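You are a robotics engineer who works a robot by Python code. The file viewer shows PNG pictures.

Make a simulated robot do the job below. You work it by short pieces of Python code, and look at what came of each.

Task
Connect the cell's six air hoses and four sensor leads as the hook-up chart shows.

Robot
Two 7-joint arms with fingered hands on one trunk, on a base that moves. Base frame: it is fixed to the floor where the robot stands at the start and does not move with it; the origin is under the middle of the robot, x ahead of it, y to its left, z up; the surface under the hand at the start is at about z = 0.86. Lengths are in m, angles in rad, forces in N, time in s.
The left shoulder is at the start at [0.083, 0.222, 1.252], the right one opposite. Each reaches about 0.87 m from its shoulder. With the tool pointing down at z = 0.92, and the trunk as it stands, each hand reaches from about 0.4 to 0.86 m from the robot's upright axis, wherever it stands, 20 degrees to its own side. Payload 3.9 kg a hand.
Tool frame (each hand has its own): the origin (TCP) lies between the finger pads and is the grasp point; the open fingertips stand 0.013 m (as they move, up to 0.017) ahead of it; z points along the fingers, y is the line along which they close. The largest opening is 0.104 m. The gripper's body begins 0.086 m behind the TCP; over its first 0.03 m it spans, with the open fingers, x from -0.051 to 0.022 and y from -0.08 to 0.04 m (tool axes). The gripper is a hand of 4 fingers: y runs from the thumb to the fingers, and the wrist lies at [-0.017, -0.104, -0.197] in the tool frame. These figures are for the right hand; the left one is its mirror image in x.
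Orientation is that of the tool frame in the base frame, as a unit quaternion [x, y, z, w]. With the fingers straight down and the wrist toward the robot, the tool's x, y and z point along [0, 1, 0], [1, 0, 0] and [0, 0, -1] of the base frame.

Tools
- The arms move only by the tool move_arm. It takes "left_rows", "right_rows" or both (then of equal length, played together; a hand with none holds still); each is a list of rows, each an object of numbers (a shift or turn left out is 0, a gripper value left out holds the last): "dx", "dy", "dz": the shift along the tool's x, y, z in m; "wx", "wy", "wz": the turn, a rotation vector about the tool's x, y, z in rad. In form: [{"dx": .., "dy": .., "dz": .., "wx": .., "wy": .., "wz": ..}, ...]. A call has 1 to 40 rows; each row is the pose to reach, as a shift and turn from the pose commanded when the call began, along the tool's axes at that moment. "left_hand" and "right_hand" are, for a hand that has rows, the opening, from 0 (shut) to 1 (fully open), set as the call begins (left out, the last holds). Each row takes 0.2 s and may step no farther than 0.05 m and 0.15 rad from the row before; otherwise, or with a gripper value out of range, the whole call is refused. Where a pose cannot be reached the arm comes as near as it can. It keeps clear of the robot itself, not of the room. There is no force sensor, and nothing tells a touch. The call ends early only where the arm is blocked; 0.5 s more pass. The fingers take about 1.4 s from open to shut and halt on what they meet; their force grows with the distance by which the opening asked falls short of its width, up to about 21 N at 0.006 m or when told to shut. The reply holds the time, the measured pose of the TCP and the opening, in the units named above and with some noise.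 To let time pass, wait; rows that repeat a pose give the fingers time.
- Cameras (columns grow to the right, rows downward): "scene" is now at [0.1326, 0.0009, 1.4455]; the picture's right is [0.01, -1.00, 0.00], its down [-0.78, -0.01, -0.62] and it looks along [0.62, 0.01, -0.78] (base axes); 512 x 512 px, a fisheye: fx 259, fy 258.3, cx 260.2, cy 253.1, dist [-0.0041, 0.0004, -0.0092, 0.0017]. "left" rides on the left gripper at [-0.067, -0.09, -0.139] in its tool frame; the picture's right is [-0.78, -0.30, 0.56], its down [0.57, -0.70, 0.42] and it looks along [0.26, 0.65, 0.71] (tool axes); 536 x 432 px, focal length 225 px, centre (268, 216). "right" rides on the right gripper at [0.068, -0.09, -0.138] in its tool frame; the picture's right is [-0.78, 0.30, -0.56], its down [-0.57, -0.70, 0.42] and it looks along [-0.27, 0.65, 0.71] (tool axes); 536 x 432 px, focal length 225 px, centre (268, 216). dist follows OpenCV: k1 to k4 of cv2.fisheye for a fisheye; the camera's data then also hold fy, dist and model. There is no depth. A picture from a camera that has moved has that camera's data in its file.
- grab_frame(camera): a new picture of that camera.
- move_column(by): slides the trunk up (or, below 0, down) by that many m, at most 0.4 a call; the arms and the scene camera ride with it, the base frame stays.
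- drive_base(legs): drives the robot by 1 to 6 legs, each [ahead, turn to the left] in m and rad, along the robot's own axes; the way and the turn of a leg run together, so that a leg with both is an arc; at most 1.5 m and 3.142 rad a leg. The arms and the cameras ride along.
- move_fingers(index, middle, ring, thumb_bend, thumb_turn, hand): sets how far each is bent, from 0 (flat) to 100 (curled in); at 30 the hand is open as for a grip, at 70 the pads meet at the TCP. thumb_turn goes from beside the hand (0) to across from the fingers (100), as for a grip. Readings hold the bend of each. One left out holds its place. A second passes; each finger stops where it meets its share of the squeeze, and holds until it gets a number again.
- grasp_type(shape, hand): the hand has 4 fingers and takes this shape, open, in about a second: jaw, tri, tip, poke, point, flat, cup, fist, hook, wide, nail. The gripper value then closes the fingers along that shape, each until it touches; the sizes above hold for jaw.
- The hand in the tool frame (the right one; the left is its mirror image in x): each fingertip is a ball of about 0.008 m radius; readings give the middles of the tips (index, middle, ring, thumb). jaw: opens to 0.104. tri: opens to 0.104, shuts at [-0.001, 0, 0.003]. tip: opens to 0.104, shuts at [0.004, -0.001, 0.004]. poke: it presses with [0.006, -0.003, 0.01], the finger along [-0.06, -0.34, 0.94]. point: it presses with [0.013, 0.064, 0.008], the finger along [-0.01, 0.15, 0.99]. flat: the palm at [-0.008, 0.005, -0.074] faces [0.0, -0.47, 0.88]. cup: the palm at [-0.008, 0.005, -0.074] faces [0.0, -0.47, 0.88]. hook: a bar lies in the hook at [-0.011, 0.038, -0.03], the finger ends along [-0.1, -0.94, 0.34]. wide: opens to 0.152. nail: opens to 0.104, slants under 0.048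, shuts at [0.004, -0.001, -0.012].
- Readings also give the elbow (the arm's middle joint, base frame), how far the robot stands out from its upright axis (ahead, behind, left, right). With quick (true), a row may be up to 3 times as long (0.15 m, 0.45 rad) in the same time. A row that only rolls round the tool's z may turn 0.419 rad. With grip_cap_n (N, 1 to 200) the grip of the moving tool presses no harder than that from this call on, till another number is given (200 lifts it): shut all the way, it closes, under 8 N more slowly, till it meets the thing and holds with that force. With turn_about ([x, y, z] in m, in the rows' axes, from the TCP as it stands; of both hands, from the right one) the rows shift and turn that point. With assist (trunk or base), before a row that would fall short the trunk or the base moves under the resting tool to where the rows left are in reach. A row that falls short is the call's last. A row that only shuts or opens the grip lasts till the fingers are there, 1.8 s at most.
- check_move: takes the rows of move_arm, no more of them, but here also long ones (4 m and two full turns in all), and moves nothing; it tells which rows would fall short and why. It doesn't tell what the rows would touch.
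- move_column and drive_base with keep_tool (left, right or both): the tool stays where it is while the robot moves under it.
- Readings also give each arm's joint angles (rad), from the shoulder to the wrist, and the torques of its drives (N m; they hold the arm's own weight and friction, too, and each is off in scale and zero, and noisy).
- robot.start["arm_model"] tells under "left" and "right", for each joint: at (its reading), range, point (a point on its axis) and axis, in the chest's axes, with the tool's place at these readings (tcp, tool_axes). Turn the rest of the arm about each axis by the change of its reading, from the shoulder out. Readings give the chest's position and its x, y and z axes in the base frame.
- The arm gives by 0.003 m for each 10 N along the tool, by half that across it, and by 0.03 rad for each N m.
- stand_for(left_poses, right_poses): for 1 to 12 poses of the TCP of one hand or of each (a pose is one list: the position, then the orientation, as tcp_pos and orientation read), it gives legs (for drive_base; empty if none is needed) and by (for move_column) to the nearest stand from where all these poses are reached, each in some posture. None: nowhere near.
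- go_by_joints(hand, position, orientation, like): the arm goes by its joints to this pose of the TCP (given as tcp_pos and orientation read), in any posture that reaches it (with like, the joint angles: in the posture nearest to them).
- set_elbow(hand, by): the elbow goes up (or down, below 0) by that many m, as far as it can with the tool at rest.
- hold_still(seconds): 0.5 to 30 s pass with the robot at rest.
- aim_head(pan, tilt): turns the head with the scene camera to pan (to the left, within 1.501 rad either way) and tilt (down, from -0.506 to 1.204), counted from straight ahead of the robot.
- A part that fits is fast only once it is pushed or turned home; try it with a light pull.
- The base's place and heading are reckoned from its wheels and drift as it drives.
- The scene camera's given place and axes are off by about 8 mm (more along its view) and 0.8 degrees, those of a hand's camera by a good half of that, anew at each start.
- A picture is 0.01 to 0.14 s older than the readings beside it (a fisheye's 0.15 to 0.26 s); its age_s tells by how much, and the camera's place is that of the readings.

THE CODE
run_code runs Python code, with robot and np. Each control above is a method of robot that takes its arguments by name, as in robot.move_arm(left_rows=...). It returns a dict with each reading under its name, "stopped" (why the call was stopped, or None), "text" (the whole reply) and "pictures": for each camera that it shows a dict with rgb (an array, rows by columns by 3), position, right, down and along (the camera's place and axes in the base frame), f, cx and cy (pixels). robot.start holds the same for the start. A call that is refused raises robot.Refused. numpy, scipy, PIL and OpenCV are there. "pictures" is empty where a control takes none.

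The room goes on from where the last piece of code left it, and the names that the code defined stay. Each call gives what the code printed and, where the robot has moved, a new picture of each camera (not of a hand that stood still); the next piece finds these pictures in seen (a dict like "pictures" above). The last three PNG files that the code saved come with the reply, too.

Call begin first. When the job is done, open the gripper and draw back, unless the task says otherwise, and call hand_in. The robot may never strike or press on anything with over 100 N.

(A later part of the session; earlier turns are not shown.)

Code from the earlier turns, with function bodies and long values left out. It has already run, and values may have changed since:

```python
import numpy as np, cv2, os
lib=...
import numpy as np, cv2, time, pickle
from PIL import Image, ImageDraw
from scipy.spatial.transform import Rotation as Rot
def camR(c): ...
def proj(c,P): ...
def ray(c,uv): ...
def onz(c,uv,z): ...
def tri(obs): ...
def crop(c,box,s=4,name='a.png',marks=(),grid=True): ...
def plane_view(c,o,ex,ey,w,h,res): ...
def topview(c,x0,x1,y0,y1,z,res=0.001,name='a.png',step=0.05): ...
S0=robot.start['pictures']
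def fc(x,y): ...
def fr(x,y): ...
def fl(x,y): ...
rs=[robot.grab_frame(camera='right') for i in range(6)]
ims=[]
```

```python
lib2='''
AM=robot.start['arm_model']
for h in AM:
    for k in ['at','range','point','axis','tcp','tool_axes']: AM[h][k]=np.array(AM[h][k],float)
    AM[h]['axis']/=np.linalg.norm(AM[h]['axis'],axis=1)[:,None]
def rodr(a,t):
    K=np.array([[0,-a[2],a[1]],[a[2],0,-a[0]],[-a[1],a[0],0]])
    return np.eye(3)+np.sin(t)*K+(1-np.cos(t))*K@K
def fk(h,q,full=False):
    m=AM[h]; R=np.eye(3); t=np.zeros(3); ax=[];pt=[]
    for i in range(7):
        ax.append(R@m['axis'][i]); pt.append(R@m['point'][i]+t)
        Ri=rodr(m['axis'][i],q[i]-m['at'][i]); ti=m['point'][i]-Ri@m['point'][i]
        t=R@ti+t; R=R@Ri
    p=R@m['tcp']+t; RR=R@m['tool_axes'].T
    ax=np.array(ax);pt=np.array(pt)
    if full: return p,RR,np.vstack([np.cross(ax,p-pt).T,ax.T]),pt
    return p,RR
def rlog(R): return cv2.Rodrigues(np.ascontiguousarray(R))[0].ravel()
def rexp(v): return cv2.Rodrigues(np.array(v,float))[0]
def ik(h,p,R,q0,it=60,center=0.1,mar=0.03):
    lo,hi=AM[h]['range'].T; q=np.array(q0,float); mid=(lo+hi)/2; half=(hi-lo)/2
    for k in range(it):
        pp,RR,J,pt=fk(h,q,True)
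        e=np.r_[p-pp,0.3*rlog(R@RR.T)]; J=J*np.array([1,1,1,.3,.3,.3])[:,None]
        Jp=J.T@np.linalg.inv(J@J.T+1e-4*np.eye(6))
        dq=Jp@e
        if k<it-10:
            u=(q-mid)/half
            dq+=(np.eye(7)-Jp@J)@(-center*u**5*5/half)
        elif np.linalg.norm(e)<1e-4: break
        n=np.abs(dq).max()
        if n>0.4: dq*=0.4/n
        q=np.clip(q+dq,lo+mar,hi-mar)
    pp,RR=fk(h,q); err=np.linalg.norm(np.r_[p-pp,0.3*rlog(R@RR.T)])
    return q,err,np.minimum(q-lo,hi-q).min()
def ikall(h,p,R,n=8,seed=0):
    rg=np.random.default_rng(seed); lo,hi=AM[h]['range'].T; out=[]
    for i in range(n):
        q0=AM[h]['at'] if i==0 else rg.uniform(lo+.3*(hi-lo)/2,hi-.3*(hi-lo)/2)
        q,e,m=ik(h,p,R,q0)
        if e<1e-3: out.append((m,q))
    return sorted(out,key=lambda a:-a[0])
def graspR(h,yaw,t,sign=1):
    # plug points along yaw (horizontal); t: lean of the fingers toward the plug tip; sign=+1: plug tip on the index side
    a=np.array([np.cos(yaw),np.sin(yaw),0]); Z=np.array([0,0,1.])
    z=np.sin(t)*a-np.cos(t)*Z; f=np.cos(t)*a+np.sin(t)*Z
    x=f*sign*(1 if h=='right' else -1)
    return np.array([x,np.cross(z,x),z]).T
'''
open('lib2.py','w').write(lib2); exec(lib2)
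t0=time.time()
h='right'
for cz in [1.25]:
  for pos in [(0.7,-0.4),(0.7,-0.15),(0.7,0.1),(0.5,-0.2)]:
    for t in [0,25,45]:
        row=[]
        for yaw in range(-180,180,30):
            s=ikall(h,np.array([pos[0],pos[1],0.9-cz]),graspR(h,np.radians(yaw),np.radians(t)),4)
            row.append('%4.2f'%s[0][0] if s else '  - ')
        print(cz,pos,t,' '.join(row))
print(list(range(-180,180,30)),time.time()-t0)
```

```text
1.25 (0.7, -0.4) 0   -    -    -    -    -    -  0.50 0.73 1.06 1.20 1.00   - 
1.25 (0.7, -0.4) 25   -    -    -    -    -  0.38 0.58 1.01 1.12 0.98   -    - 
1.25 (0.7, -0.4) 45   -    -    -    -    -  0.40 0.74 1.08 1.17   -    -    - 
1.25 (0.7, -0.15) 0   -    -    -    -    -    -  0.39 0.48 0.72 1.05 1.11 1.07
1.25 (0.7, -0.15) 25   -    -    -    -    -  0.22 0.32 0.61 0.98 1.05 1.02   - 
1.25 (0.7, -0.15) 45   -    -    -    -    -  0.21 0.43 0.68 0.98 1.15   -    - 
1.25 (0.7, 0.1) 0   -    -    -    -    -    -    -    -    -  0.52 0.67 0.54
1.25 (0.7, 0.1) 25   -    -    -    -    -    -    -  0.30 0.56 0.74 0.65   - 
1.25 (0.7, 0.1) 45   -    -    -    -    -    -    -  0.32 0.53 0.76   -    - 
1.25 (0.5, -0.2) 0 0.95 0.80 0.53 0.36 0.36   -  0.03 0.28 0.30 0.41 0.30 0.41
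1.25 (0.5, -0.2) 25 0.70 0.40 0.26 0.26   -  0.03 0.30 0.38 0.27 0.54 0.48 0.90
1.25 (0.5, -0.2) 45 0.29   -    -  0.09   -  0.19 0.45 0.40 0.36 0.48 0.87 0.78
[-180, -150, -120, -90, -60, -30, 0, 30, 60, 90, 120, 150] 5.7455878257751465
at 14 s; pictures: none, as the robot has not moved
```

```python
lib3='''
ST={}
def upd(r):
    if 'clock' in r: ST.update({k:v for k,v in r.items() if k!='pictures'})
    return r
def pose(h): return np.array(ST[h+'_tcp_pos'],float),Rot.from_quat(ST[h+'_orientation']).as_matrix()
def quat(R): return [float(a) for a in Rot.from_matrix(R).as_quat()]
def rd(s=0.5): return upd(robot.hold_still(seconds=s))
def mkrows(p0,R0,wps,v=0.03,w=0.1,ease=True):
    rows=[];pa,Ra=p0,R0
    for p,R in wps:
        p=np.array(p,float); rv=rlog(Ra.T@R)
        n=max(1,int(np.ceil(max(np.linalg.norm(p-pa)/v,np.linalg.norm(rv)/w))))
        for i in range(1,n+1):
            rows.append((pa+(p-pa)*i/n,Ra@rexp(rv*i/n)))
        pa,Ra=p,R
    return rows
def relrows(p0,R0,abs_):
    out=[]
    for p,R in abs_:
        d=R0.T@(p-p0); r=Rot.from_matrix(R0.T@R).as_rotvec()
        out.append(dict(dx=float(d[0]),dy=float(d[1]),dz=float(d[2]),wx=float(r[0]),wy=float(r[1]),wz=float(r[2])))
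    return out
class Stop(Exception): pass
def path(h,wps,v=0.03,w=0.1,start=None,strict=True,**kw):
    p0,R0=pose(h) if start is None else start
    A=mkrows(p0,R0,wps,v,w); nmax=min(40,int(2.9/w))
    while A:
        a=A[:nmax];A=A[nmax:]
        r=upd(robot.move_arm(**{h+'_rows':relrows(p0,R0,a)},**kw))
        if r['stopped']:
            print('STOPPED',r['stopped'])
            if strict: raise Stop(r['stopped'])
            return r
        p0,R0=a[-1]
    return r
def perr(h,p,R):
    pp,RR=pose(h); return np.array(p)-pp,rlog(R@RR.T)
def goto(h,p,R=None,v=0.03,w=0.1,fix=0,**kw):
    if R is None: R=pose(h)[1]
    r=path(h,[(p,R)],v,w,**kw)
    for i in range(fix):
        e,er=perr(h,p,R)
        if np.linalg.norm(e)<0.0003 and np.linalg.norm(er)<0.006: break
        r=path(h,[(p,R)],v,w)
    return r
def chk(h,wps):
    p0,R0=pose(h); A=mkrows(p0,R0,wps,0.2,0.6)
    return robot.check_move(**{h+'_rows':relrows(p0,R0,A)})['text']
def snap(cam):
    c=dict(robot.grab_frame(camera=cam)['pictures'][cam]); c['cam']=cam
    if cam!='scene': c['tool']=pose(cam)
    c['base']=ST['robot x, y, heading']; c['clock']=ST['clock']
    return c
def jmar(h):
    q=np.array(ST[h+'_joint angles']); lo,hi=AM[h]['range'].T
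    return np.round(np.minimum(q-lo,hi-q),2)
def mosaic(ims,nc,name='a.png'):
    ims=[np.array(i['rgb'] if isinstance(i,dict) else i) for i in ims]
    H=max(i.shape[0] for i in ims);W=max(i.shape[1] for i in ims); nr=(len(ims)+nc-1)//nc
    M=np.zeros((nr*H,nc*W,3),np.uint8)
    for k,i in enumerate(ims): M[k//nc*H:k//nc*H+i.shape[0],k%nc*W:k%nc*W+i.shape[1]]=i
    I=Image.fromarray(M)
    if max(I.size)>1620:
        s=1620/max(I.size); I=I.resize((int(I.size[0]*s),int(I.size[1]*s)),Image.LANCZOS)
    I.save(name)
rad=np.radians; deg=np.degrees
'''
open('lib3.py','w').write(lib3); exec(lib3)
rd()
TH=rad(16.5); Nv=np.array([np.cos(TH),np.sin(TH),0]); Lv=np.array([-np.sin(TH),np.cos(TH),0]); Zv=np.array([0,0,1.])
def W(n,l,z): return n*Nv+l*Lv+z*Zv
for n,P in [('P6',[0.7543,0.1032,0.9166]),('P3',[0.725,0.1974,0.9172]),('X1',[0.8053,-0.0633,0.9159]),('X4',[0.8351,-0.1583,0.9139])]: print(n,np.dot(P,Nv),np.dot(P,Lv))
PR=[(W(.6,-.40,1.02),graspR('right',rad(70),rad(20))),(W(.64,-.45,1.0),graspR('right',rad(40),rad(35))),(W(.66,-.52,0.97),graspR('right',rad(20),rad(45))),
 (W(.66,-.35,0.97),graspR('right',rad(45),rad(45))),(W(.62,-.25,0.98),graspR('right',rad(80),rad(30))),(W(.6,-.3,1.0),graspR('right',rad(30),rad(0)))]
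print(chk('right',PR))
```

```text
P6 0.7525481095845228 -0.11528257787177132
P3 0.7512089368239943 -0.01664010924736261
X1 0.7541593611695976 -0.2894108463072255
X4 0.755750731521797 -0.38896237839188075
every row is in reach
right fingertips at the last pose, as now bent (base frame): [[0.674, -0.126, 1.013], [0.648, -0.12, 1.046], [0.63, -0.127, 1.055], [0.652, -0.103, 1.014]]
at 14 s; pictures: scene
```

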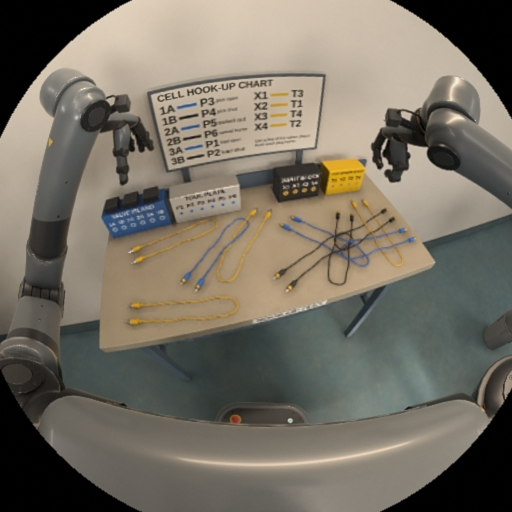

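```python
upd(robot.grasp_type(shape='tip',hand='right'))
upd(robot.move_arm(right_rows=[{}]*6,right_hand=0.13))
CR=[]
for p,R in PR:
    goto('right',p,R); rd()
    print(perr('right',p,R),jmar('right'),ST['chest position'],ST['robot x, y, heading'])
    CR.append(snap('right'))
mosaic(CR,3)
```

```text
(array([-0.0008,  0.0011,  0.0001]), array([0.0046, 0.0025, 0.0008])) [2.02 1.42 1.51 0.74 2.04 1.05 1.52] [0.0002, -0.001, 1.2495] [-0.0035, 0.0006, 0.001]
(array([ 0.0019,  0.0004, -0.0002]), array([-0.0001, -0.0031, -0.0043])) [1.99 1.4  1.58 0.9  2.4  0.99 0.91] [-0.0014, 0.0003, 1.2463] [-0.0035, 0.0006, 0.001]
(array([ 0.0005, -0.0001, -0.0012]), array([-0.0047,  0.002 , -0.0031])) [1.94 1.25 1.6  1.18 2.68 1.   0.54] [-0.0015, 0.0003, 1.2466] [-0.0035, 0.0006, 0.001]
(array([-0.0026, -0.0012, -0.0004]), array([ 0.0022, -0.0014,  0.0045])) [1.94 1.24 1.51 0.93 2.69 1.1  0.67] [-0.0009, 0.0009, 1.2472] [-0.0035, 0.0006, 0.001]
(array([ 0.0005, -0.0003,  0.0018]), array([ 0.0012,  0.0035, -0.002 ])) [1.97 1.36 1.33 0.73 2.23 1.24 1.29] [-0.0003, 0.0006, 1.2489] [-0.0035, 0.0006, 0.001]
(array([0.0003, 0.0008, 0.0004]), array([-0.0048, -0.0054,  0.0036])) [1.68 1.03 1.27 1.04 1.98 0.21 0.89] [-0.0, 0.0006, 1.2471] [-0.0035, 0.0006, 0.001]
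at 32 s; pictures: scene, right, a.png
```

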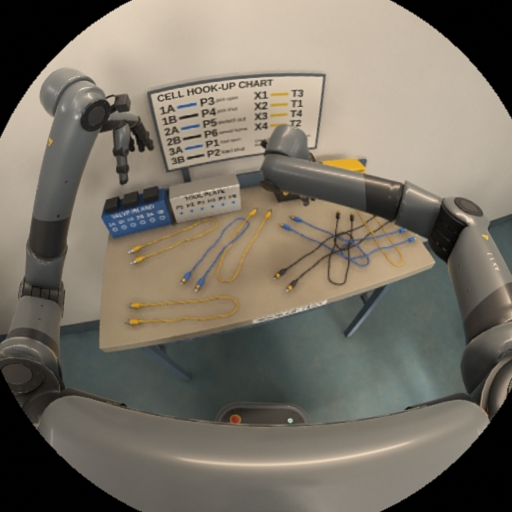

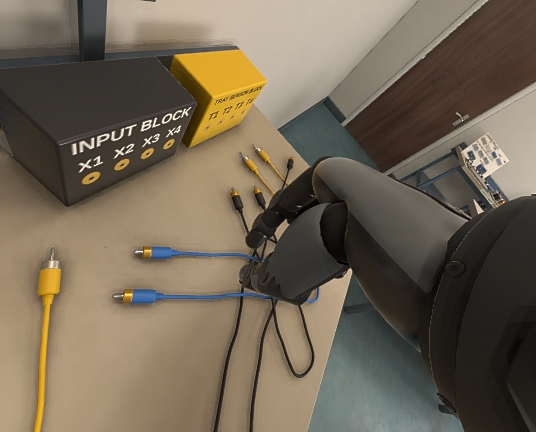

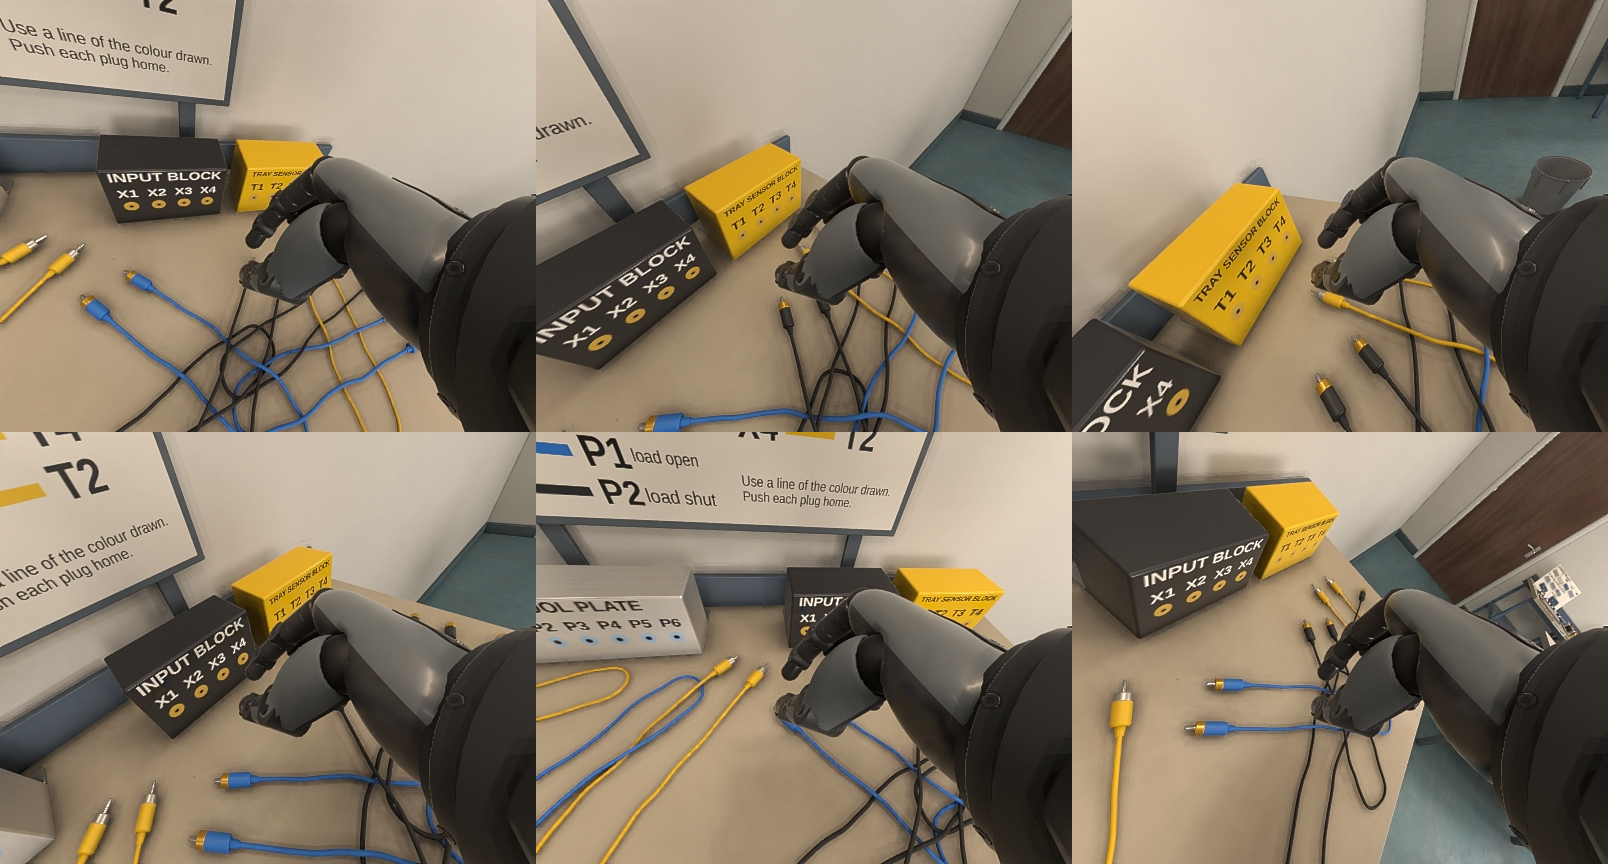

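```python
PR2=[(W(.62,-.15,0.99),graspR('right',rad(50),rad(30))),(W(.62,-.25,1.0),graspR('right',rad(110),rad(15))),(W(.62,-.5,1.0),graspR('right',rad(100),rad(25))),(W(.62,-.58,.97),graspR('right',rad(70),rad(35))),(W(.52,-.5,1.08),graspR('right',rad(70),rad(0)))]
print(chk('right',PR2))
for p,R in PR2:
    goto('right',p,R); rd()
    print(perr('right',p,R),jmar('right'))
    CR.append(snap('right'))
mosaic(CR[6:],3,'a.png')
upd(robot.grasp_type(shape='tip',hand='left'))
upd(robot.move_arm(left_rows=[{}]*6,left_hand=0.13))
PL=[(W(.6,.25,1.02),graspR('left',rad(-60),rad(20))),(W(.64,.3,.98),graspR('left',rad(-30),rad(35))),(W(.65,.2,0.97),graspR('left',rad(-5),rad(45))),
 (W(.65,.1,0.97),graspR('left',rad(-20),rad(35))),(W(.63,.12,0.98),graspR('left',rad(-70),rad(30))),(W(.6,.0,1.0),graspR('left',rad(-30),rad(5))),(W(.62,-.1,0.99),graspR('left',rad(-50),rad(30))),(W(.62,.35,0.98),graspR('left',rad(-70),rad(25))),(W(.5,.25,1.08),graspR('left',rad(-60),rad(0)))]
print(chk('left',PL))
```

```text
every row is in reach
right fingertips at the last pose, as now bent (base frame): [[0.655, -0.328, 1.076], [0.633, -0.34, 1.127], [0.623, -0.357, 1.135], [0.625, -0.326, 1.078]]
(array([ 0.0021, -0.0005,  0.0006]), array([ 0.005 , -0.0035, -0.0008])) [1.82 1.01 1.2  0.75 2.44 0.59 0.6 ]
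(array([-0.0036, -0.0002, -0.0014]), array([-0.0056,  0.0061,  0.0017])) [1.6  1.39 1.08 0.84 1.59 1.37 2.12]
(array([ 0.0023, -0.    ,  0.0005]), array([ 0.0034,  0.0054, -0.0057])) [1.81 1.46 1.4  1.05 0.89 1.22 2.99]
(array([0.0016, 0.0008, 0.0001]), array([-0.0062, -0.0073, -0.0013])) [1.84 1.43 1.22 1.07 0.96 1.57 2.44]
(array([-0.0011, -0.0011, -0.0004]), array([0.0021, 0.0039, 0.0108])) [1.37 1.09 0.84 0.6  1.76 1.01 1.66]
left hand would fall short: row 14 (row 14: joint 4, 6 at its end (1 is at the shoulder); short by 0.009 m and 0.017 rad; another posture of the arm reaches the last pose; with assist the robot looks for a place from which the rows are in reach)
left fingertips at the last pose, as now bent (base frame): [[0.423, 0.383, 1.077], [0.398, 0.391, 1.127], [0.386, 0.406, 1.135], [0.393, 0.375, 1.079]]
at 49 s; pictures: scene, right, left, a.png
```

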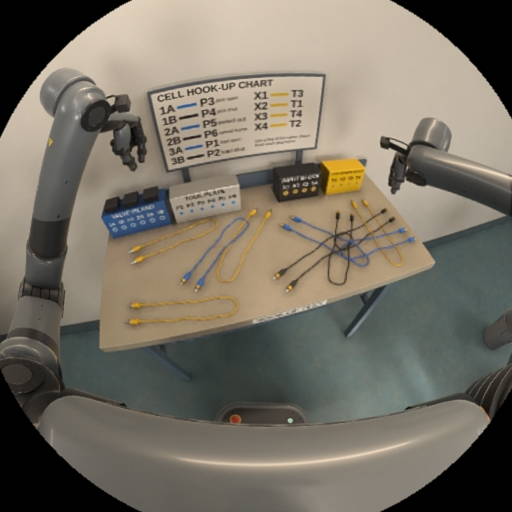

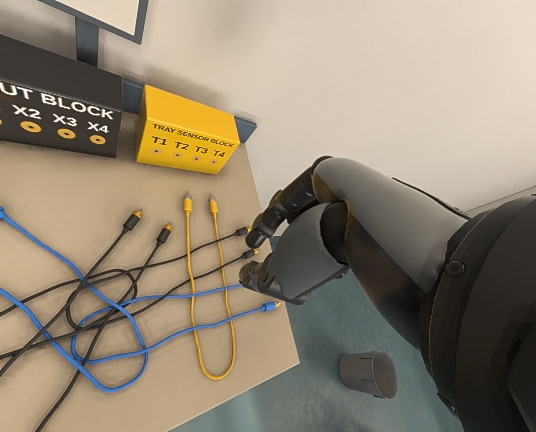

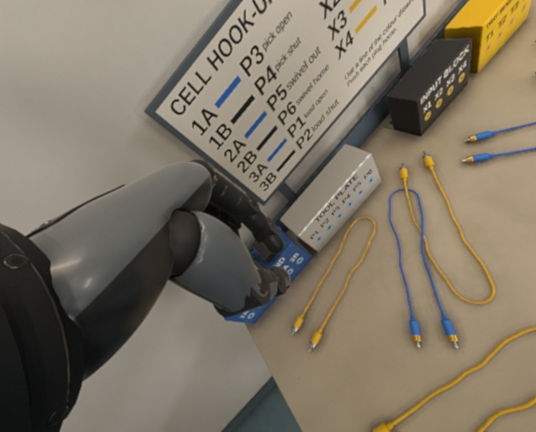

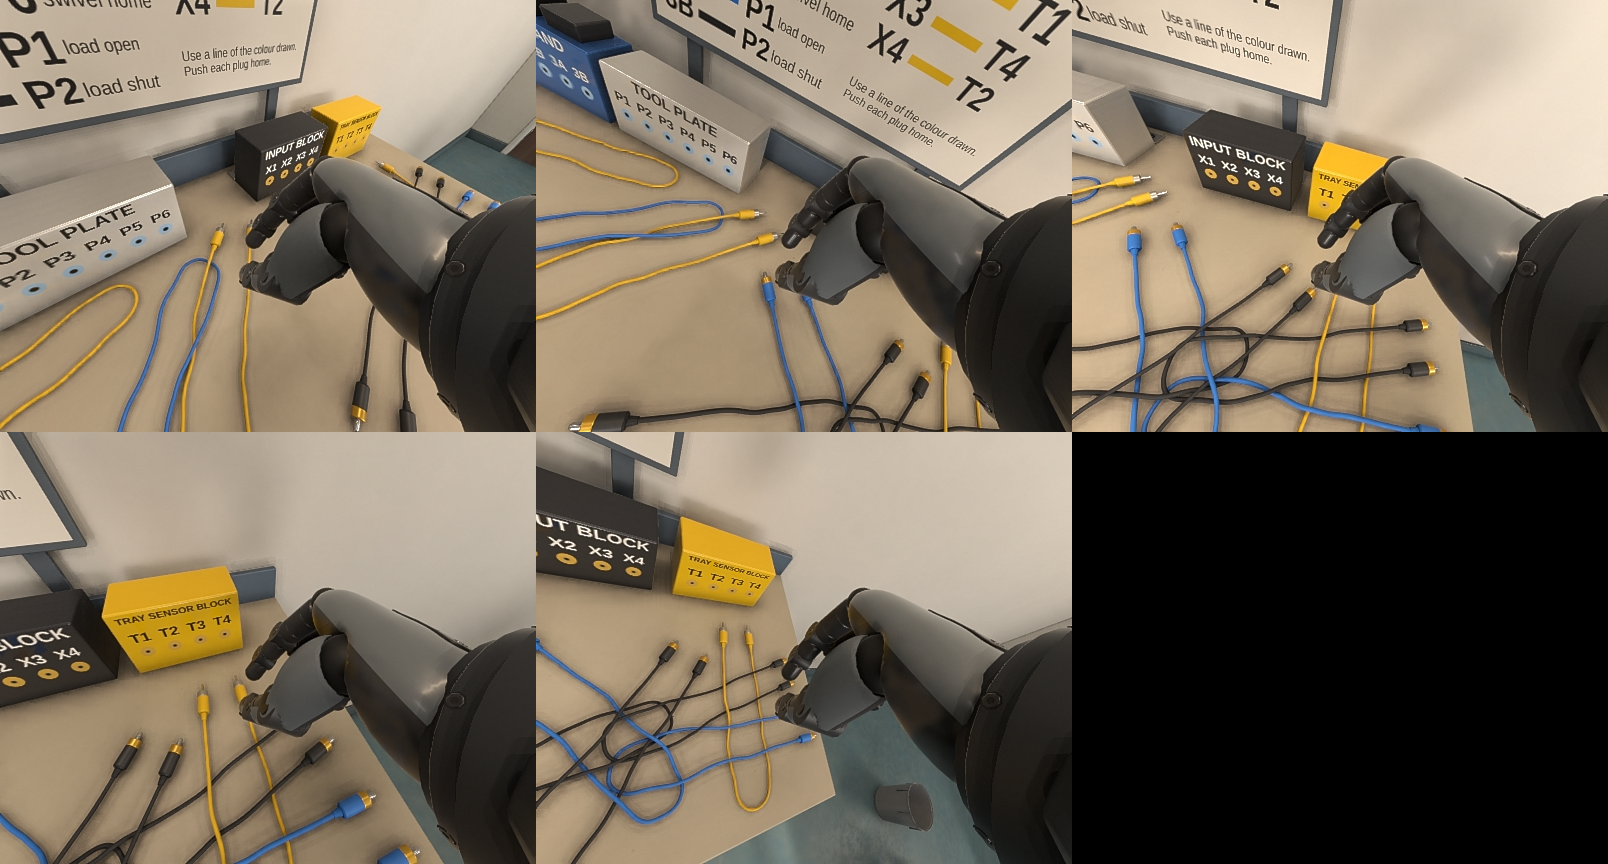

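```python
print(robot.set_elbow(hand='left',by=0.1)['text'][:300]); rd(); print(jmar('left'))
PL=PL[:-1]
print(chk('left',PL))
CL=[]
for p,R in PL:
    goto('left',p,R); rd()
    print(perr('left',p,R),jmar('left'))
    CL.append(snap('left'))
mosaic(CL,3,'a.png')
```

```text
clock: 50.0
left_tcp_pos: [0.5472, 0.2612, 1.2028]
left_orientation: [0.707, 0.707, 0.0, 0.0]
left_gripper_width: 0.0154
left_shape: tip
left_bend: [66.0, 93.0, 95.0, 64.0, 100.0]
left_fingertips: [[-0.0084, 0.0125, 0.0043], [0.0109, -0.0047, -0.0459], [0.0303, -0.0074, -0.0543], [-0.0004, -0.0158, 
[1.85 1.31 2.34 0.32 1.71 0.37 2.15]
every row is in reach
left fingertips at the last pose, as now bent (base frame): [[0.51, 0.509, 0.981], [0.48, 0.54, 1.018], [0.471, 0.558, 1.017], [0.48, 0.507, 0.978]]
(array([-0.    , -0.0023, -0.0025]), array([-0.0003, -0.0008,  0.001 ])) [0.9  1.39 2.33 0.29 2.09 0.8  1.99]
(array([0.0012, 0.0004, 0.0013]), array([ 0.001 , -0.0017, -0.0036])) [0.92 1.09 2.39 0.43 2.56 0.9  1.56]
(array([ 0.    , -0.0017, -0.0009]), array([-0.0016,  0.0039,  0.0008])) [1.1  0.76 2.42 0.51 2.42 0.7  0.99]
(array([-0.002 ,  0.0025,  0.0003]), array([ 0.0022, -0.0024,  0.0039])) [1.28 0.74 2.27 0.55 2.54 0.55 1.22]
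(array([ 0.0025, -0.0011,  0.0013]), array([-0.001 ,  0.0025, -0.0034])) [1.15 1.15 2.51 0.42 2.2  0.89 2.05]
(array([ 0.0005,  0.0016, -0.0009]), array([-0.0025,  0.0004, -0.0012])) [1.98 1.17 1.63 0.56 2.35 0.01 0.92]
(array([ 0.0008,  0.001 , -0.0006]), array([ 0.0033, -0.0052,  0.0007])) [1.87 1.18 1.58 0.55 2.61 0.61 0.91]
(array([-0.0023, -0.0017,  0.0014]), array([-0.0018,  0.0062,  0.004 ])) [1.24 0.57 1.65 0.73 2.47 1.78 1.01]
at 71 s; pictures: scene, left, a.png
```

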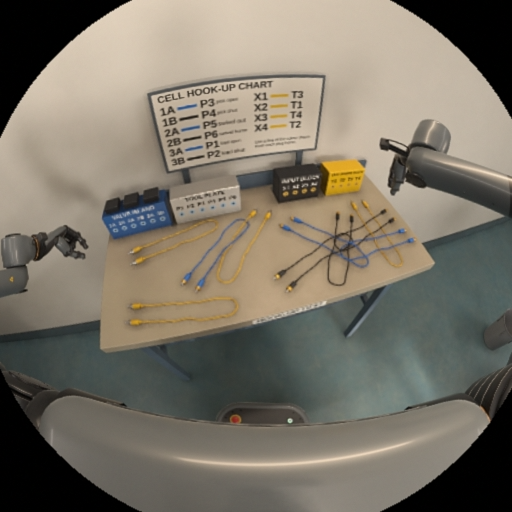

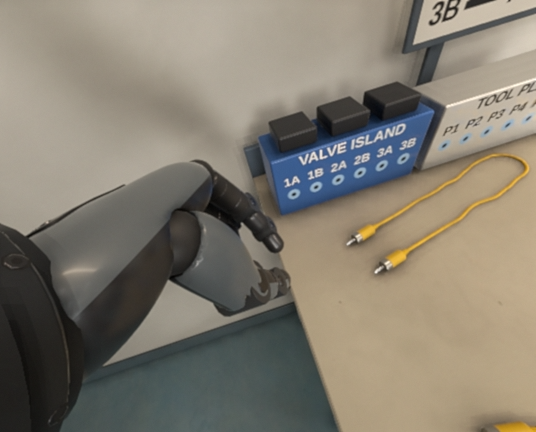

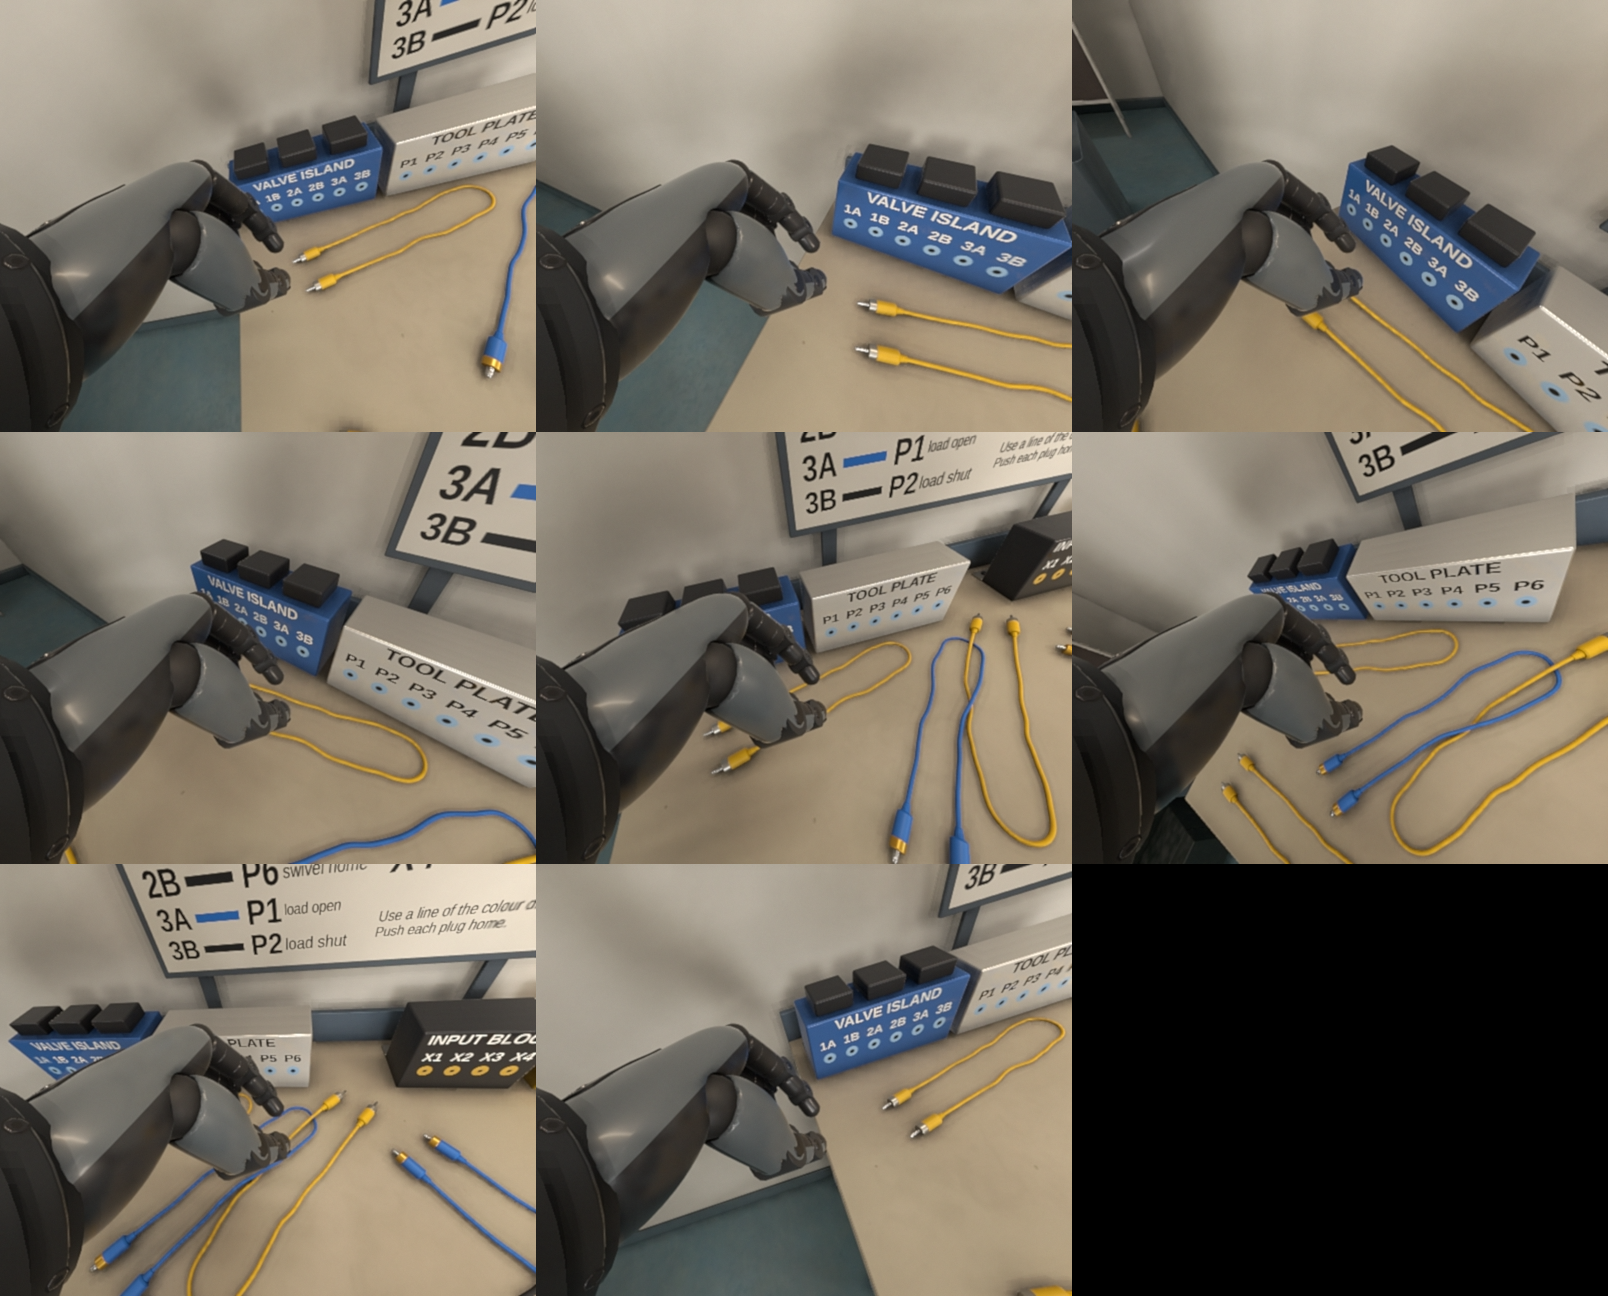

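```python
pickle.dump((CR,CL),open('cal.pkl','wb'))
ims=[plane_view(c,W(.753,.40,.97),-Lv,-Zv,1600,190,0.000625) for c in [CR[0],CR[1],CR[4],CR[6],CR[9],CL[1],CL[4],CL[6]]]
mosaic(ims,1,'a.png')
# nominal mounts
for h,CC in (('right',CR),('left',CL)):
    M=[(c['tool'][1].T@(c['position']-c['tool'][0]),Rot.from_matrix(c['tool'][1].T@camR(c)).as_rotvec()) for c in CC]
    print(h,np.mean([m[0] for m in M],0),np.std([m[0] for m in M],0),np.mean([m[1] for m in M],0),np.std([m[1] for m in M],0))
```

```text
right [ 0.0693 -0.09   -0.1392] [0.0009 0.0012 0.0011] [-0.629   0.8204  2.4399] [0.0015 0.0016 0.0014]
left [-0.0666 -0.0884 -0.139 ] [0.0009 0.0008 0.0007] [-0.6277 -0.8207 -2.4404] [0.0012 0.0014 0.0017]
at 71 s; pictures: a.png
```

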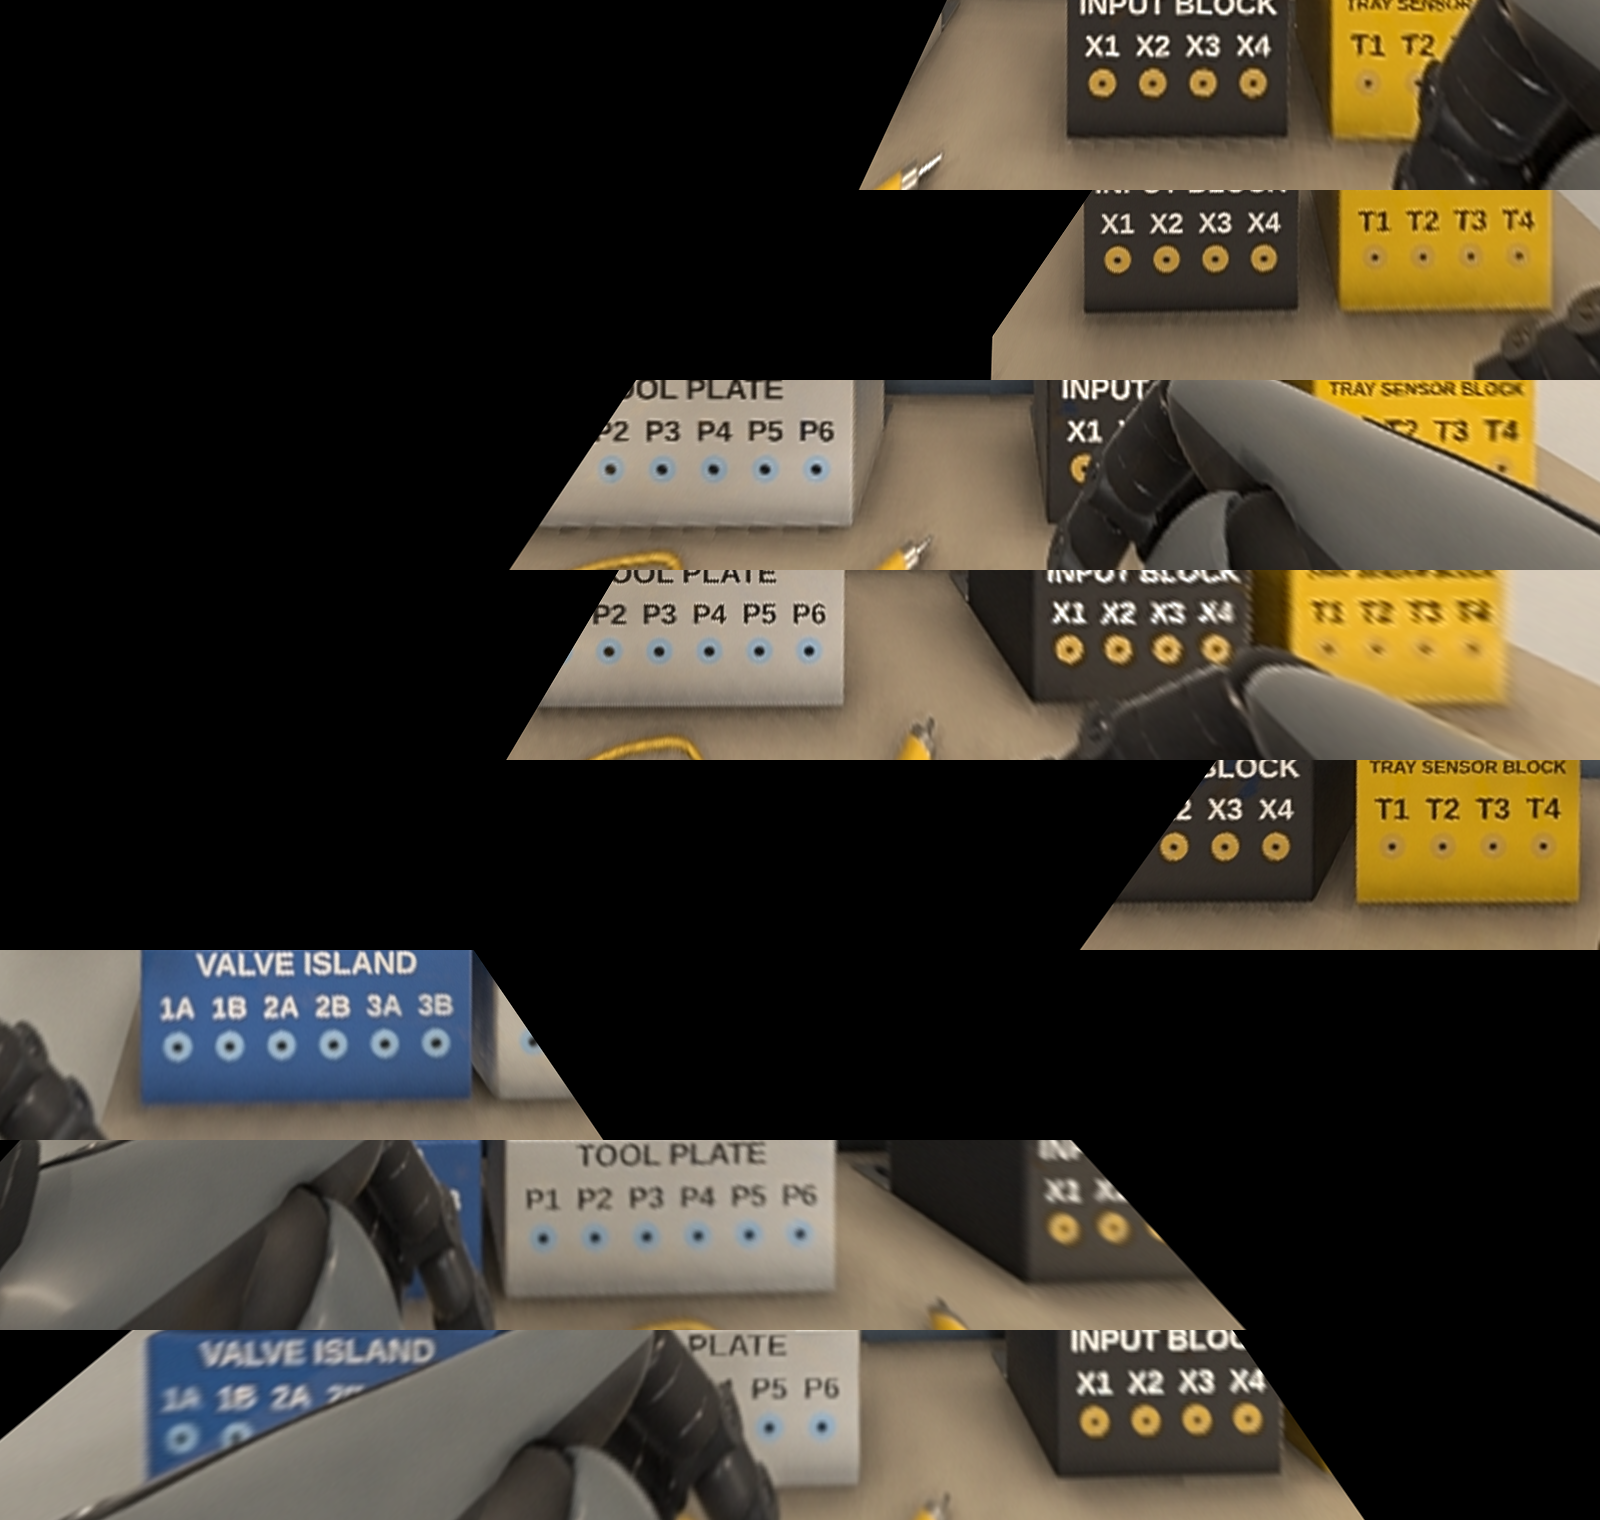

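```python
def rp(c,x,y): return (c,proj(c,W(.753,.40-x*.000625,.97-(y%190)*.000625))[0])
for n,o in [('X1',[rp(CR[0],1102,83),rp(CR[1],1117,260),rp(CR[6],1069,649),rp(CL[6],1095,1421)]),('T4',[rp(CR[1],1519,256),rp(CR[9],1543,846),rp(CR[4],1502,468)]),('P6',[rp(CR[4],816,469),rp(CR[6],809,651),rp(CL[4],800,1234),rp(CL[6],822,1427)]),('1A',[rp(CL[1],178,1047),rp(CL[6],181,1438)])]:
    P,e=tri(o); print(n,P@Nv,P@Lv,P[2],e)
lib4='''
NAMES=['1A','1B','2A','2B','3A','3B','P1','P2','P3','P4','P5','P6','X1','X2','X3','X4','T1','T2','T3','T4']
COL={'V':((50,90,150),(145,180,205),(30,35,40),.003),'P':((170,162,152),(140,170,195),(30,30,30),.003),'X':((58,53,50),(205,155,60),(35,30,25),.0022),'T':((210,158,20),(195,150,55),(50,38,15),.0022)}
def blk(n): return 'V' if n[0] in '123' else n[0]
RES=0.00025
def tmpl(b,blur):
    bg,rg,ho,r0=COL[b]; k=np.arange(-46,47)*RES; r=np.hypot(*np.meshgrid(k,k))
    T=np.zeros(r.shape+(3,),np.float32); T[:]=bg; T[r<.0085]=rg; T[r<r0]=ho
    return cv2.GaussianBlur(T,(0,0),blur/RES)
def peak(M):
    j,i=np.unravel_index(np.argmax(M),M.shape)
    if i in(0,M.shape[1]-1) or j in (0,M.shape[0]-1): return i,j,0
    dx=(M[j,i-1]-M[j,i+1])/(2*(M[j,i-1]-2*M[j,i]+M[j,i+1])-1e-12); dy=(M[j-1,i]-M[j+1,i])/(2*(M[j-1,i]-2*M[j,i]+M[j+1,i])-1e-12)
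    return i+dx,j+dy,M[j,i]
def findport(c,n,P,Lv,search=0.012):
    if (P-c['position'])@c['along']<0.03: return None
    uv=proj(c,P)[0]; H,Wd=c['rgb'].shape[:2]
    if not(8<uv[0]<Wd-8 and 8<uv[1]<H-8): return None
    Z=np.array([0,0,1.])
    J=np.array([proj(c,P+Lv*.001)[0]-uv,proj(c,P+Z*.001)[0]-uv]); sv=np.linalg.svd(J)[1]
    if sv[1]<0.28: return None
    s=int(search/RES); k=46+s
    I=plane_view(c,P+k*RES*Lv+k*RES*Z,-Lv,-Z,2*k+1,2*k+1,RES).astype(np.float32)
    M=cv2.matchTemplate(I,tmpl(blk(n),0.0007/np.sqrt(sv[0]*sv[1])),cv2.TM_CCOEFF_NORMED)
    i,j,sc=peak(M)
    Q=P-(i-s)*RES*Lv-(j-s)*RES*Z
    return proj(c,Q)[0],sc,Q
'''
open('lib4.py','w').write(lib4); exec(lib4)
```

```text
X1 0.7684118193458191 -0.2885151095938644 0.9009847013337202 [array([ 2.3, -0.8]), array([0.2, 3.3]), array([ 2.3, -0.3]), array([-4.3, -2.1])]
T4 0.7725119726295013 -0.567465321772951 0.8985608023697705 [array([-0.6,  2.4]), array([ 1. , -0.6]), array([ 1.2, -1.3])]
P6 0.7610575931045346 -0.10862795215831175 0.9049157419553244 [array([2.5, 0.6]), array([2.4, 1.8]), array([ 0.5, -1.1]), array([-3.3, -2. ])]
1A 0.756118373967871 0.289572021473333 0.9023951191997378 [array([-0.6,  1.6]), array([-0. , -1.3])]
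at 71 s; pictures: none, as the robot has not moved
```

```python
from scipy.optimize import least_squares
PORT={}
for i in range(6): PORT[NAMES[i]]=W(.756+.0003*i,.2896-.0318*i,.902); PORT[NAMES[6+i]]=W(.758+.0005*i,.051-.0318*i,.902)
for i in range(4): PORT[NAMES[12+i]]=W(.767,-.2885-.0318*i,.901); PORT[NAMES[16+i]]=W(.771,-.472-.0318*i,.9)
NOM={'right':(np.array([0.0693,-0.09,-0.1392]),rexp([-0.629,0.8204,2.4399])),'left':(np.array([-0.0666,-0.0884,-0.139]),rexp([-0.6277,-0.8207,-2.4404]))}
def corr(c,m,mode='cam'):
    d=dict(c)
    if mode=='cam': p,R=c['position'],Rot.from_matrix(camR(c)).as_matrix()
    else:
        tp,tR=c['tool']; p=tp+tR@NOM[c['cam']][0]; R=tR@NOM[c['cam']][1]
    p=p+R@m[:3]; R=R@rexp(m[3:6])
    d.update(position=p,right=R[:,0],down=R[:,1],along=R[:,2])
    if len(m)>6: d['f']=c['f']*(1+m[6])
    return d
ALL=CR+CL
MT={'right':np.zeros(7),'left':np.zeros(7)}
def detect_all(mode,search,thr):
    obs=[]
    for k,c in enumerate(ALL):
        d=corr(c,MT[c['cam']],mode)
        for n in NAMES:
            r=findport(d,n,PORT[n],Lv,search)
            if r and r[1]>thr: obs.append((k,n,r[0],r[1]))
    return obs
def ports_from(x):
    th=x[0]; N_=np.array([np.cos(th),np.sin(th),0]); L_=np.array([-np.sin(th),np.cos(th),0]); out={}
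    for i,n in enumerate(NAMES):
        b='VPXT'.index(blk(n)); j=i-[0,6,12,16][b]
        out[n]=N_*x[1+b]+L_*(x[5+b]-j*x[9])+Zv*x[10+b]
    return out
def fit(obs,mode,usef=False):
    def res(x):
        P=ports_from(x); m={'right':x[14:21]*np.r_[np.ones(6),usef],'left':x[21:28]*np.r_[np.ones(6),usef]}
        cs=[corr(c,m[c['cam']],mode) for c in ALL]
        return np.r_[np.concatenate([proj(cs[k],P[n])[0]-uv for k,n,uv,s in obs]),x[14:28]*10]
    x0=np.r_[rad(16),.76,.76,.76,.76,.29,.05,-.29,-.47,.032,.9,.9,.9,.9,np.zeros(14)]
    s=least_squares(res,x0,loss='soft_l1',f_scale=0.5,x_scale=0.01)
    e=s.fun[:-14].reshape(-1,2)
    print(mode,len(obs),'med',np.median(np.linalg.norm(e,axis=1)),'rms',np.sqrt((e**2).mean()));print(deg(s.x[0]),s.x[1:14]);print(s.x[14:21],s.x[21:28])
    return s.x,e
obs=detect_all('cam',0.014,0.85)
x,e=fit(obs,'cam')
PORT=ports_from(x); MT={'right':x[14:21],'left':x[21:28]}
obs=detect_all('cam',0.006,0.85)
xc,ec=fit(obs,'cam'); xt,et=fit(obs,'tool'); _=fit(obs,'cam',True); _=fit(obs,'tool',True)
for k in range(len(ALL)):
    ii=[i for i,o in enumerate(obs) if o[0]==k]
    print(k,len(ii),ec[ii].mean(0),ec[ii].std(0),et[ii].mean(0),et[ii].std(0))
```

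```text
cam 129 med 0.5906214898706896 rms 0.576337621498602
16.777341678306367 [ 0.7606  0.7611  0.7607  0.7615  0.2881  0.0538 -0.2959 -0.4757  0.0339  0.9017  0.9009  0.9017  0.9002]
[ 0.0098  0.0013 -0.0045 -0.0039  0.0033 -0.0003  0.    ] [-0.0022  0.0007 -0.0005  0.0036  0.0057  0.0086  0.    ]
cam 129 med 0.5791290208850036 rms 0.5698590249813832
16.796660139362295 [ 0.7607  0.7612  0.7606  0.7614  0.2879  0.0536 -0.2962 -0.4759  0.0339  0.9017  0.9009  0.9018  0.9003]
[ 0.0097  0.0012 -0.0046 -0.0041  0.0035 -0.      0.    ] [-0.0017  0.0007 -0.0006  0.0037  0.0043  0.0087  0.    ]
tool 129 med 0.37392734953782053 rms 0.39251419299039697
16.641146271471435 [ 0.7606  0.7605  0.7603  0.7591  0.2906  0.0557 -0.2937 -0.4734  0.034   0.8997  0.8992  0.9     0.9012]
[ 0.0087  0.0045 -0.0042  0.0007  0.0071  0.0002  0.    ] [-0.0015  0.0018 -0.0008  0.0033  0.0019  0.0116  0.    ]
cam 129 med 0.6092470861343765 rms 0.5567697649389961
16.774364110058116 [ 0.7604  0.7609  0.7602  0.7614  0.2883  0.0541 -0.2958 -0.4754  0.0339  0.9014  0.9007  0.9017  0.8999]
[ 0.0098  0.0002 -0.0002 -0.0087  0.0046 -0.0008 -0.0187] [-0.002  -0.001   0.0035 -0.0028  0.0035  0.0096 -0.0166]
tool 129 med 0.37213982262077333 rms 0.39041173577707977
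16.635850861207146 [ 0.7605  0.7604  0.7602  0.7591  0.2907  0.0558 -0.2937 -0.4733  0.034   0.8996  0.8992  0.9     0.9011]
[ 0.0087  0.0041 -0.0031 -0.0007  0.0076  0.     -0.0051] [-0.0016  0.0018 -0.0006  0.0032  0.0021  0.0117 -0.0005]
0 5 [-0.769   0.3727] [0.0664 0.1949] [-0.6214 -0.1345] [0.1342 0.0479]
1 8 [-0.5635  0.4466] [0.18   0.1219] [-0.7952 -0.187 ] [0.5741 0.0246]
2 5 [ 1.3306 -0.5256] [0.6099 0.7212] [0.1912 0.4473] [0.149  0.0887]
3 4 [ 0.9942 -0.1266] [0.1213 0.0292] [0.2841 0.1185] [0.043  0.0404]
4 5 [0.6117 0.6778] [0.3657 0.1438] [-0.1992  0.1475] [0.0542 0.0115]
5 4 [-0.2729 -0.4029] [0.0238 0.1058] [0.4145 0.0746] [0.0694 0.0141]
6 7 [-0.4964 -0.0803] [0.3532 0.2928] [ 0.1721 -0.2129] [0.1787 0.1215]
7 9 [ 0.1755 -0.3289] [0.1575 0.1202] [-0.3221  0.0799] [0.1764 0.1292]
8 6 [-0.2174  0.4431] [0.1172 0.1632] [-0.1437 -0.1612] [0.2221 0.1281]
9 7 [-0.2115 -0.1876] [0.1919 0.0181] [ 0.6139 -0.1204] [0.5837 0.0937]
10 7 [ 0.8739 -0.2114] [0.2931 0.207 ] [0.4928 0.1411] [0.0772 0.0123]
11 10 [ 0.3046 -0.0364] [0.1362 0.0362] [0.1145 0.1778] [0.0757 0.0584]
12 6 [-0.7027 -0.1853] [0.2049 0.0743] [ 0.0699 -0.3896] [0.0155 0.0364]
13 8 [ 0.1318 -0.03  ] [0.1499 0.1655] [0.1729 0.0851] [0.1984 0.0711]
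14 8 [0.2064 1.2315] [0.0733 0.1876] [-0.045   0.3571] [0.066  0.0734]
15 7 [ 0.7205 -0.2551] [0.513  0.0354] [ 0.0703 -0.4172] [0.3369 0.0923]
16 7 [-0.9939 -0.5194] [0.1808 0.2323] [ 0.1985 -1.0328] [0.2584 0.3472]
17 6 [-0.2215 -0.0724] [0.1844 0.0471] [-0.5044  0.0894] [0.1305 0.0395]
18 10 [-0.114   0.3032] [0.3353 0.2761] [-0.1102  0.2325] [0.0258 0.0916]
at 71 s; pictures: none, as the robot has not moved
```

```python
def basepose(c,wt=0.7):
    p1,R1=c['position'],Rot.from_matrix(camR(c)).as_matrix()
    tp,tR=c['tool']; p2=tp+tR@NOM[c['cam']][0]; R2=tR@NOM[c['cam']][1]
    return p1+(p2-p1)*wt,R1@rexp(wt*rlog(R1.T@R2))
def setpose(c,p,R):
    d=dict(c); d.update(position=p,right=R[:,0],down=R[:,1],along=R[:,2]); return d
def pf(x): return ports_from(np.r_[x[0],[x[1]]*4,x[2:6],0.034,[x[6]]*4])
for wt in [0.5,0.7,1.0]:
    BP=[basepose(c,wt) for c in ALL]
    def res(x):
        P=pf(x); m={'right':x[7:13],'left':x[13:19]}; d=x[19:].reshape(-1,6)
        cs=[setpose(c,b[0]+b[1]@m[c['cam']][:3]+d[k,:3],rexp(d[k,3:])@b[1]@rexp(m[c['cam']][3:])) for k,(c,b) in enumerate(zip(ALL,BP))]
        return np.r_[np.concatenate([proj(cs[k],P[n])[0]-uv for k,n,uv,s in obs])/0.08,(d/np.array([.0005]*3+[.001]*3)).ravel(),x[7:19]/.006]
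    x0=np.r_[rad(16.65),.7605,.2906,.0557,-.2937,-.4734,.9,xt[14:20],xt[21:27],np.zeros(6*len(ALL))]
    s=least_squares(res,x0,x_scale=0.001)
    e=s.fun[:2*len(obs)]*0.08; d=s.x[19:].reshape(-1,6); sd=np.sqrt(np.diag(np.linalg.inv(s.jac.T@s.jac)))
    print(wt,'cost',s.cost,'rms',e.std(),deg(s.x[0]),s.x[1:7],'\n',s.x[7:13],s.x[13:19],'\n sd',sd[:19],'\n d',d.std(0))
    if wt==0.7: XB=s.x.copy(); DB=d.copy()
print(DB*1000)
```

```text
0.5 cost 57.53909511336378 rms 0.037433160469493645 16.65709179512034 [ 0.7605  0.29    0.0551 -0.2941 -0.4741  0.9004] 
 [ 0.009   0.0037 -0.0044 -0.      0.0069 -0.0001] [-0.0021  0.0004 -0.0009  0.0006  0.0048  0.0108] 
 sd [0.0007 0.0003 0.0005 0.0005 0.0005 0.0006 0.0006 0.0004 0.0005 0.0006 0.001  0.0008 0.0007 0.0004 0.0005 0.0006 0.0011 0.0008 0.0007] 
 d [0.0003 0.0004 0.0003 0.0006 0.0004 0.0008]
0.7 cost 58.11430246932941 rms 0.03750285160605744 16.62351278240969 [ 0.7603  0.2904  0.0555 -0.2937 -0.4737  0.9002] 
 [ 0.009   0.0041 -0.0044 -0.0002  0.0074  0.0003] [-0.0022  0.0006 -0.0008  0.0007  0.0052  0.0112] 
 sd [0.0007 0.0003 0.0005 0.0005 0.0005 0.0006 0.0006 0.0004 0.0005 0.0006 0.001  0.0008 0.0007 0.0004 0.0005 0.0006 0.0011 0.0008 0.0007] 
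 d [0.0003 0.0004 0.0003 0.0007 0.0004 0.0008]
1.0 cost 67.96328060526083 rms 0.03829020632844988 16.573140306498633 [ 0.76    0.291   0.056  -0.2931 -0.4731  0.8998] 
 [ 0.009   0.0046 -0.0045 -0.0004  0.008   0.0009] [-0.0023  0.001  -0.0005  0.0008  0.0058  0.0118] 
 sd [0.0007 0.0003 0.0005 0.0005 0.0005 0.0006 0.0006 0.0004 0.0005 0.0006 0.001  0.0008 0.0007 0.0004 0.0005 0.0006 0.0011 0.0008 0.0007] 
 d [0.0004 0.0004 0.0003 0.0008 0.0005 0.001 ]
[[-0.2815  0.7156 -0.0772  0.0705  0.1707  1.5197]
 [ 0.0931  0.3736  0.4218  1.5501 -0.0809 -0.7488]
 [-0.0371 -0.4924 -0.5466  0.0918  0.5685 -0.7663]
 [-0.1011 -0.4718 -0.2953 -0.3148  0.3547 -0.5383]
 [-0.1671 -0.1266  0.1748  0.2058  0.0833  0.2439]
 [-0.1558 -0.0257  0.2676 -0.0411  0.0111 -0.7069]
 [ 0.2929  0.154   0.2239  0.4036 -0.4092 -1.787 ]
 [-0.0055 -0.2764  0.1799  0.693   0.1225  1.2881]
 [-0.3027  0.4029 -0.1216  0.1258  0.3453  0.3954]
 [ 0.4451 -0.0062 -0.2618 -1.4769 -0.5802  1.0823]
 [-0.1488 -0.3226  0.1197 -0.7304 -0.0376  0.0404]
 [-0.4105 -0.0492  0.3301 -0.6422 -0.0561  0.0074]
 [-0.0079  0.2223  0.0726  0.3135 -0.0222  0.2185]
 [ 0.3926 -0.1532 -0.5014 -0.0266  0.0962 -0.1339]
 [-0.4549 -0.6406 -0.2206 -0.3646  0.6349 -0.2106]
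 [ 0.3066 -0.2883  0.5187  0.2868 -0.599  -1.081 ]
 [ 0.825   0.4738  0.1093 -0.2869 -1.123   0.8499]
 [-0.0071  0.4759 -0.3106  1.3801  0.5751 -0.7295]
 [-0.2751  0.0349 -0.0832 -0.4915  0.1783  0.7249]]
at 71 s; pictures: none, as the robot has not moved
```

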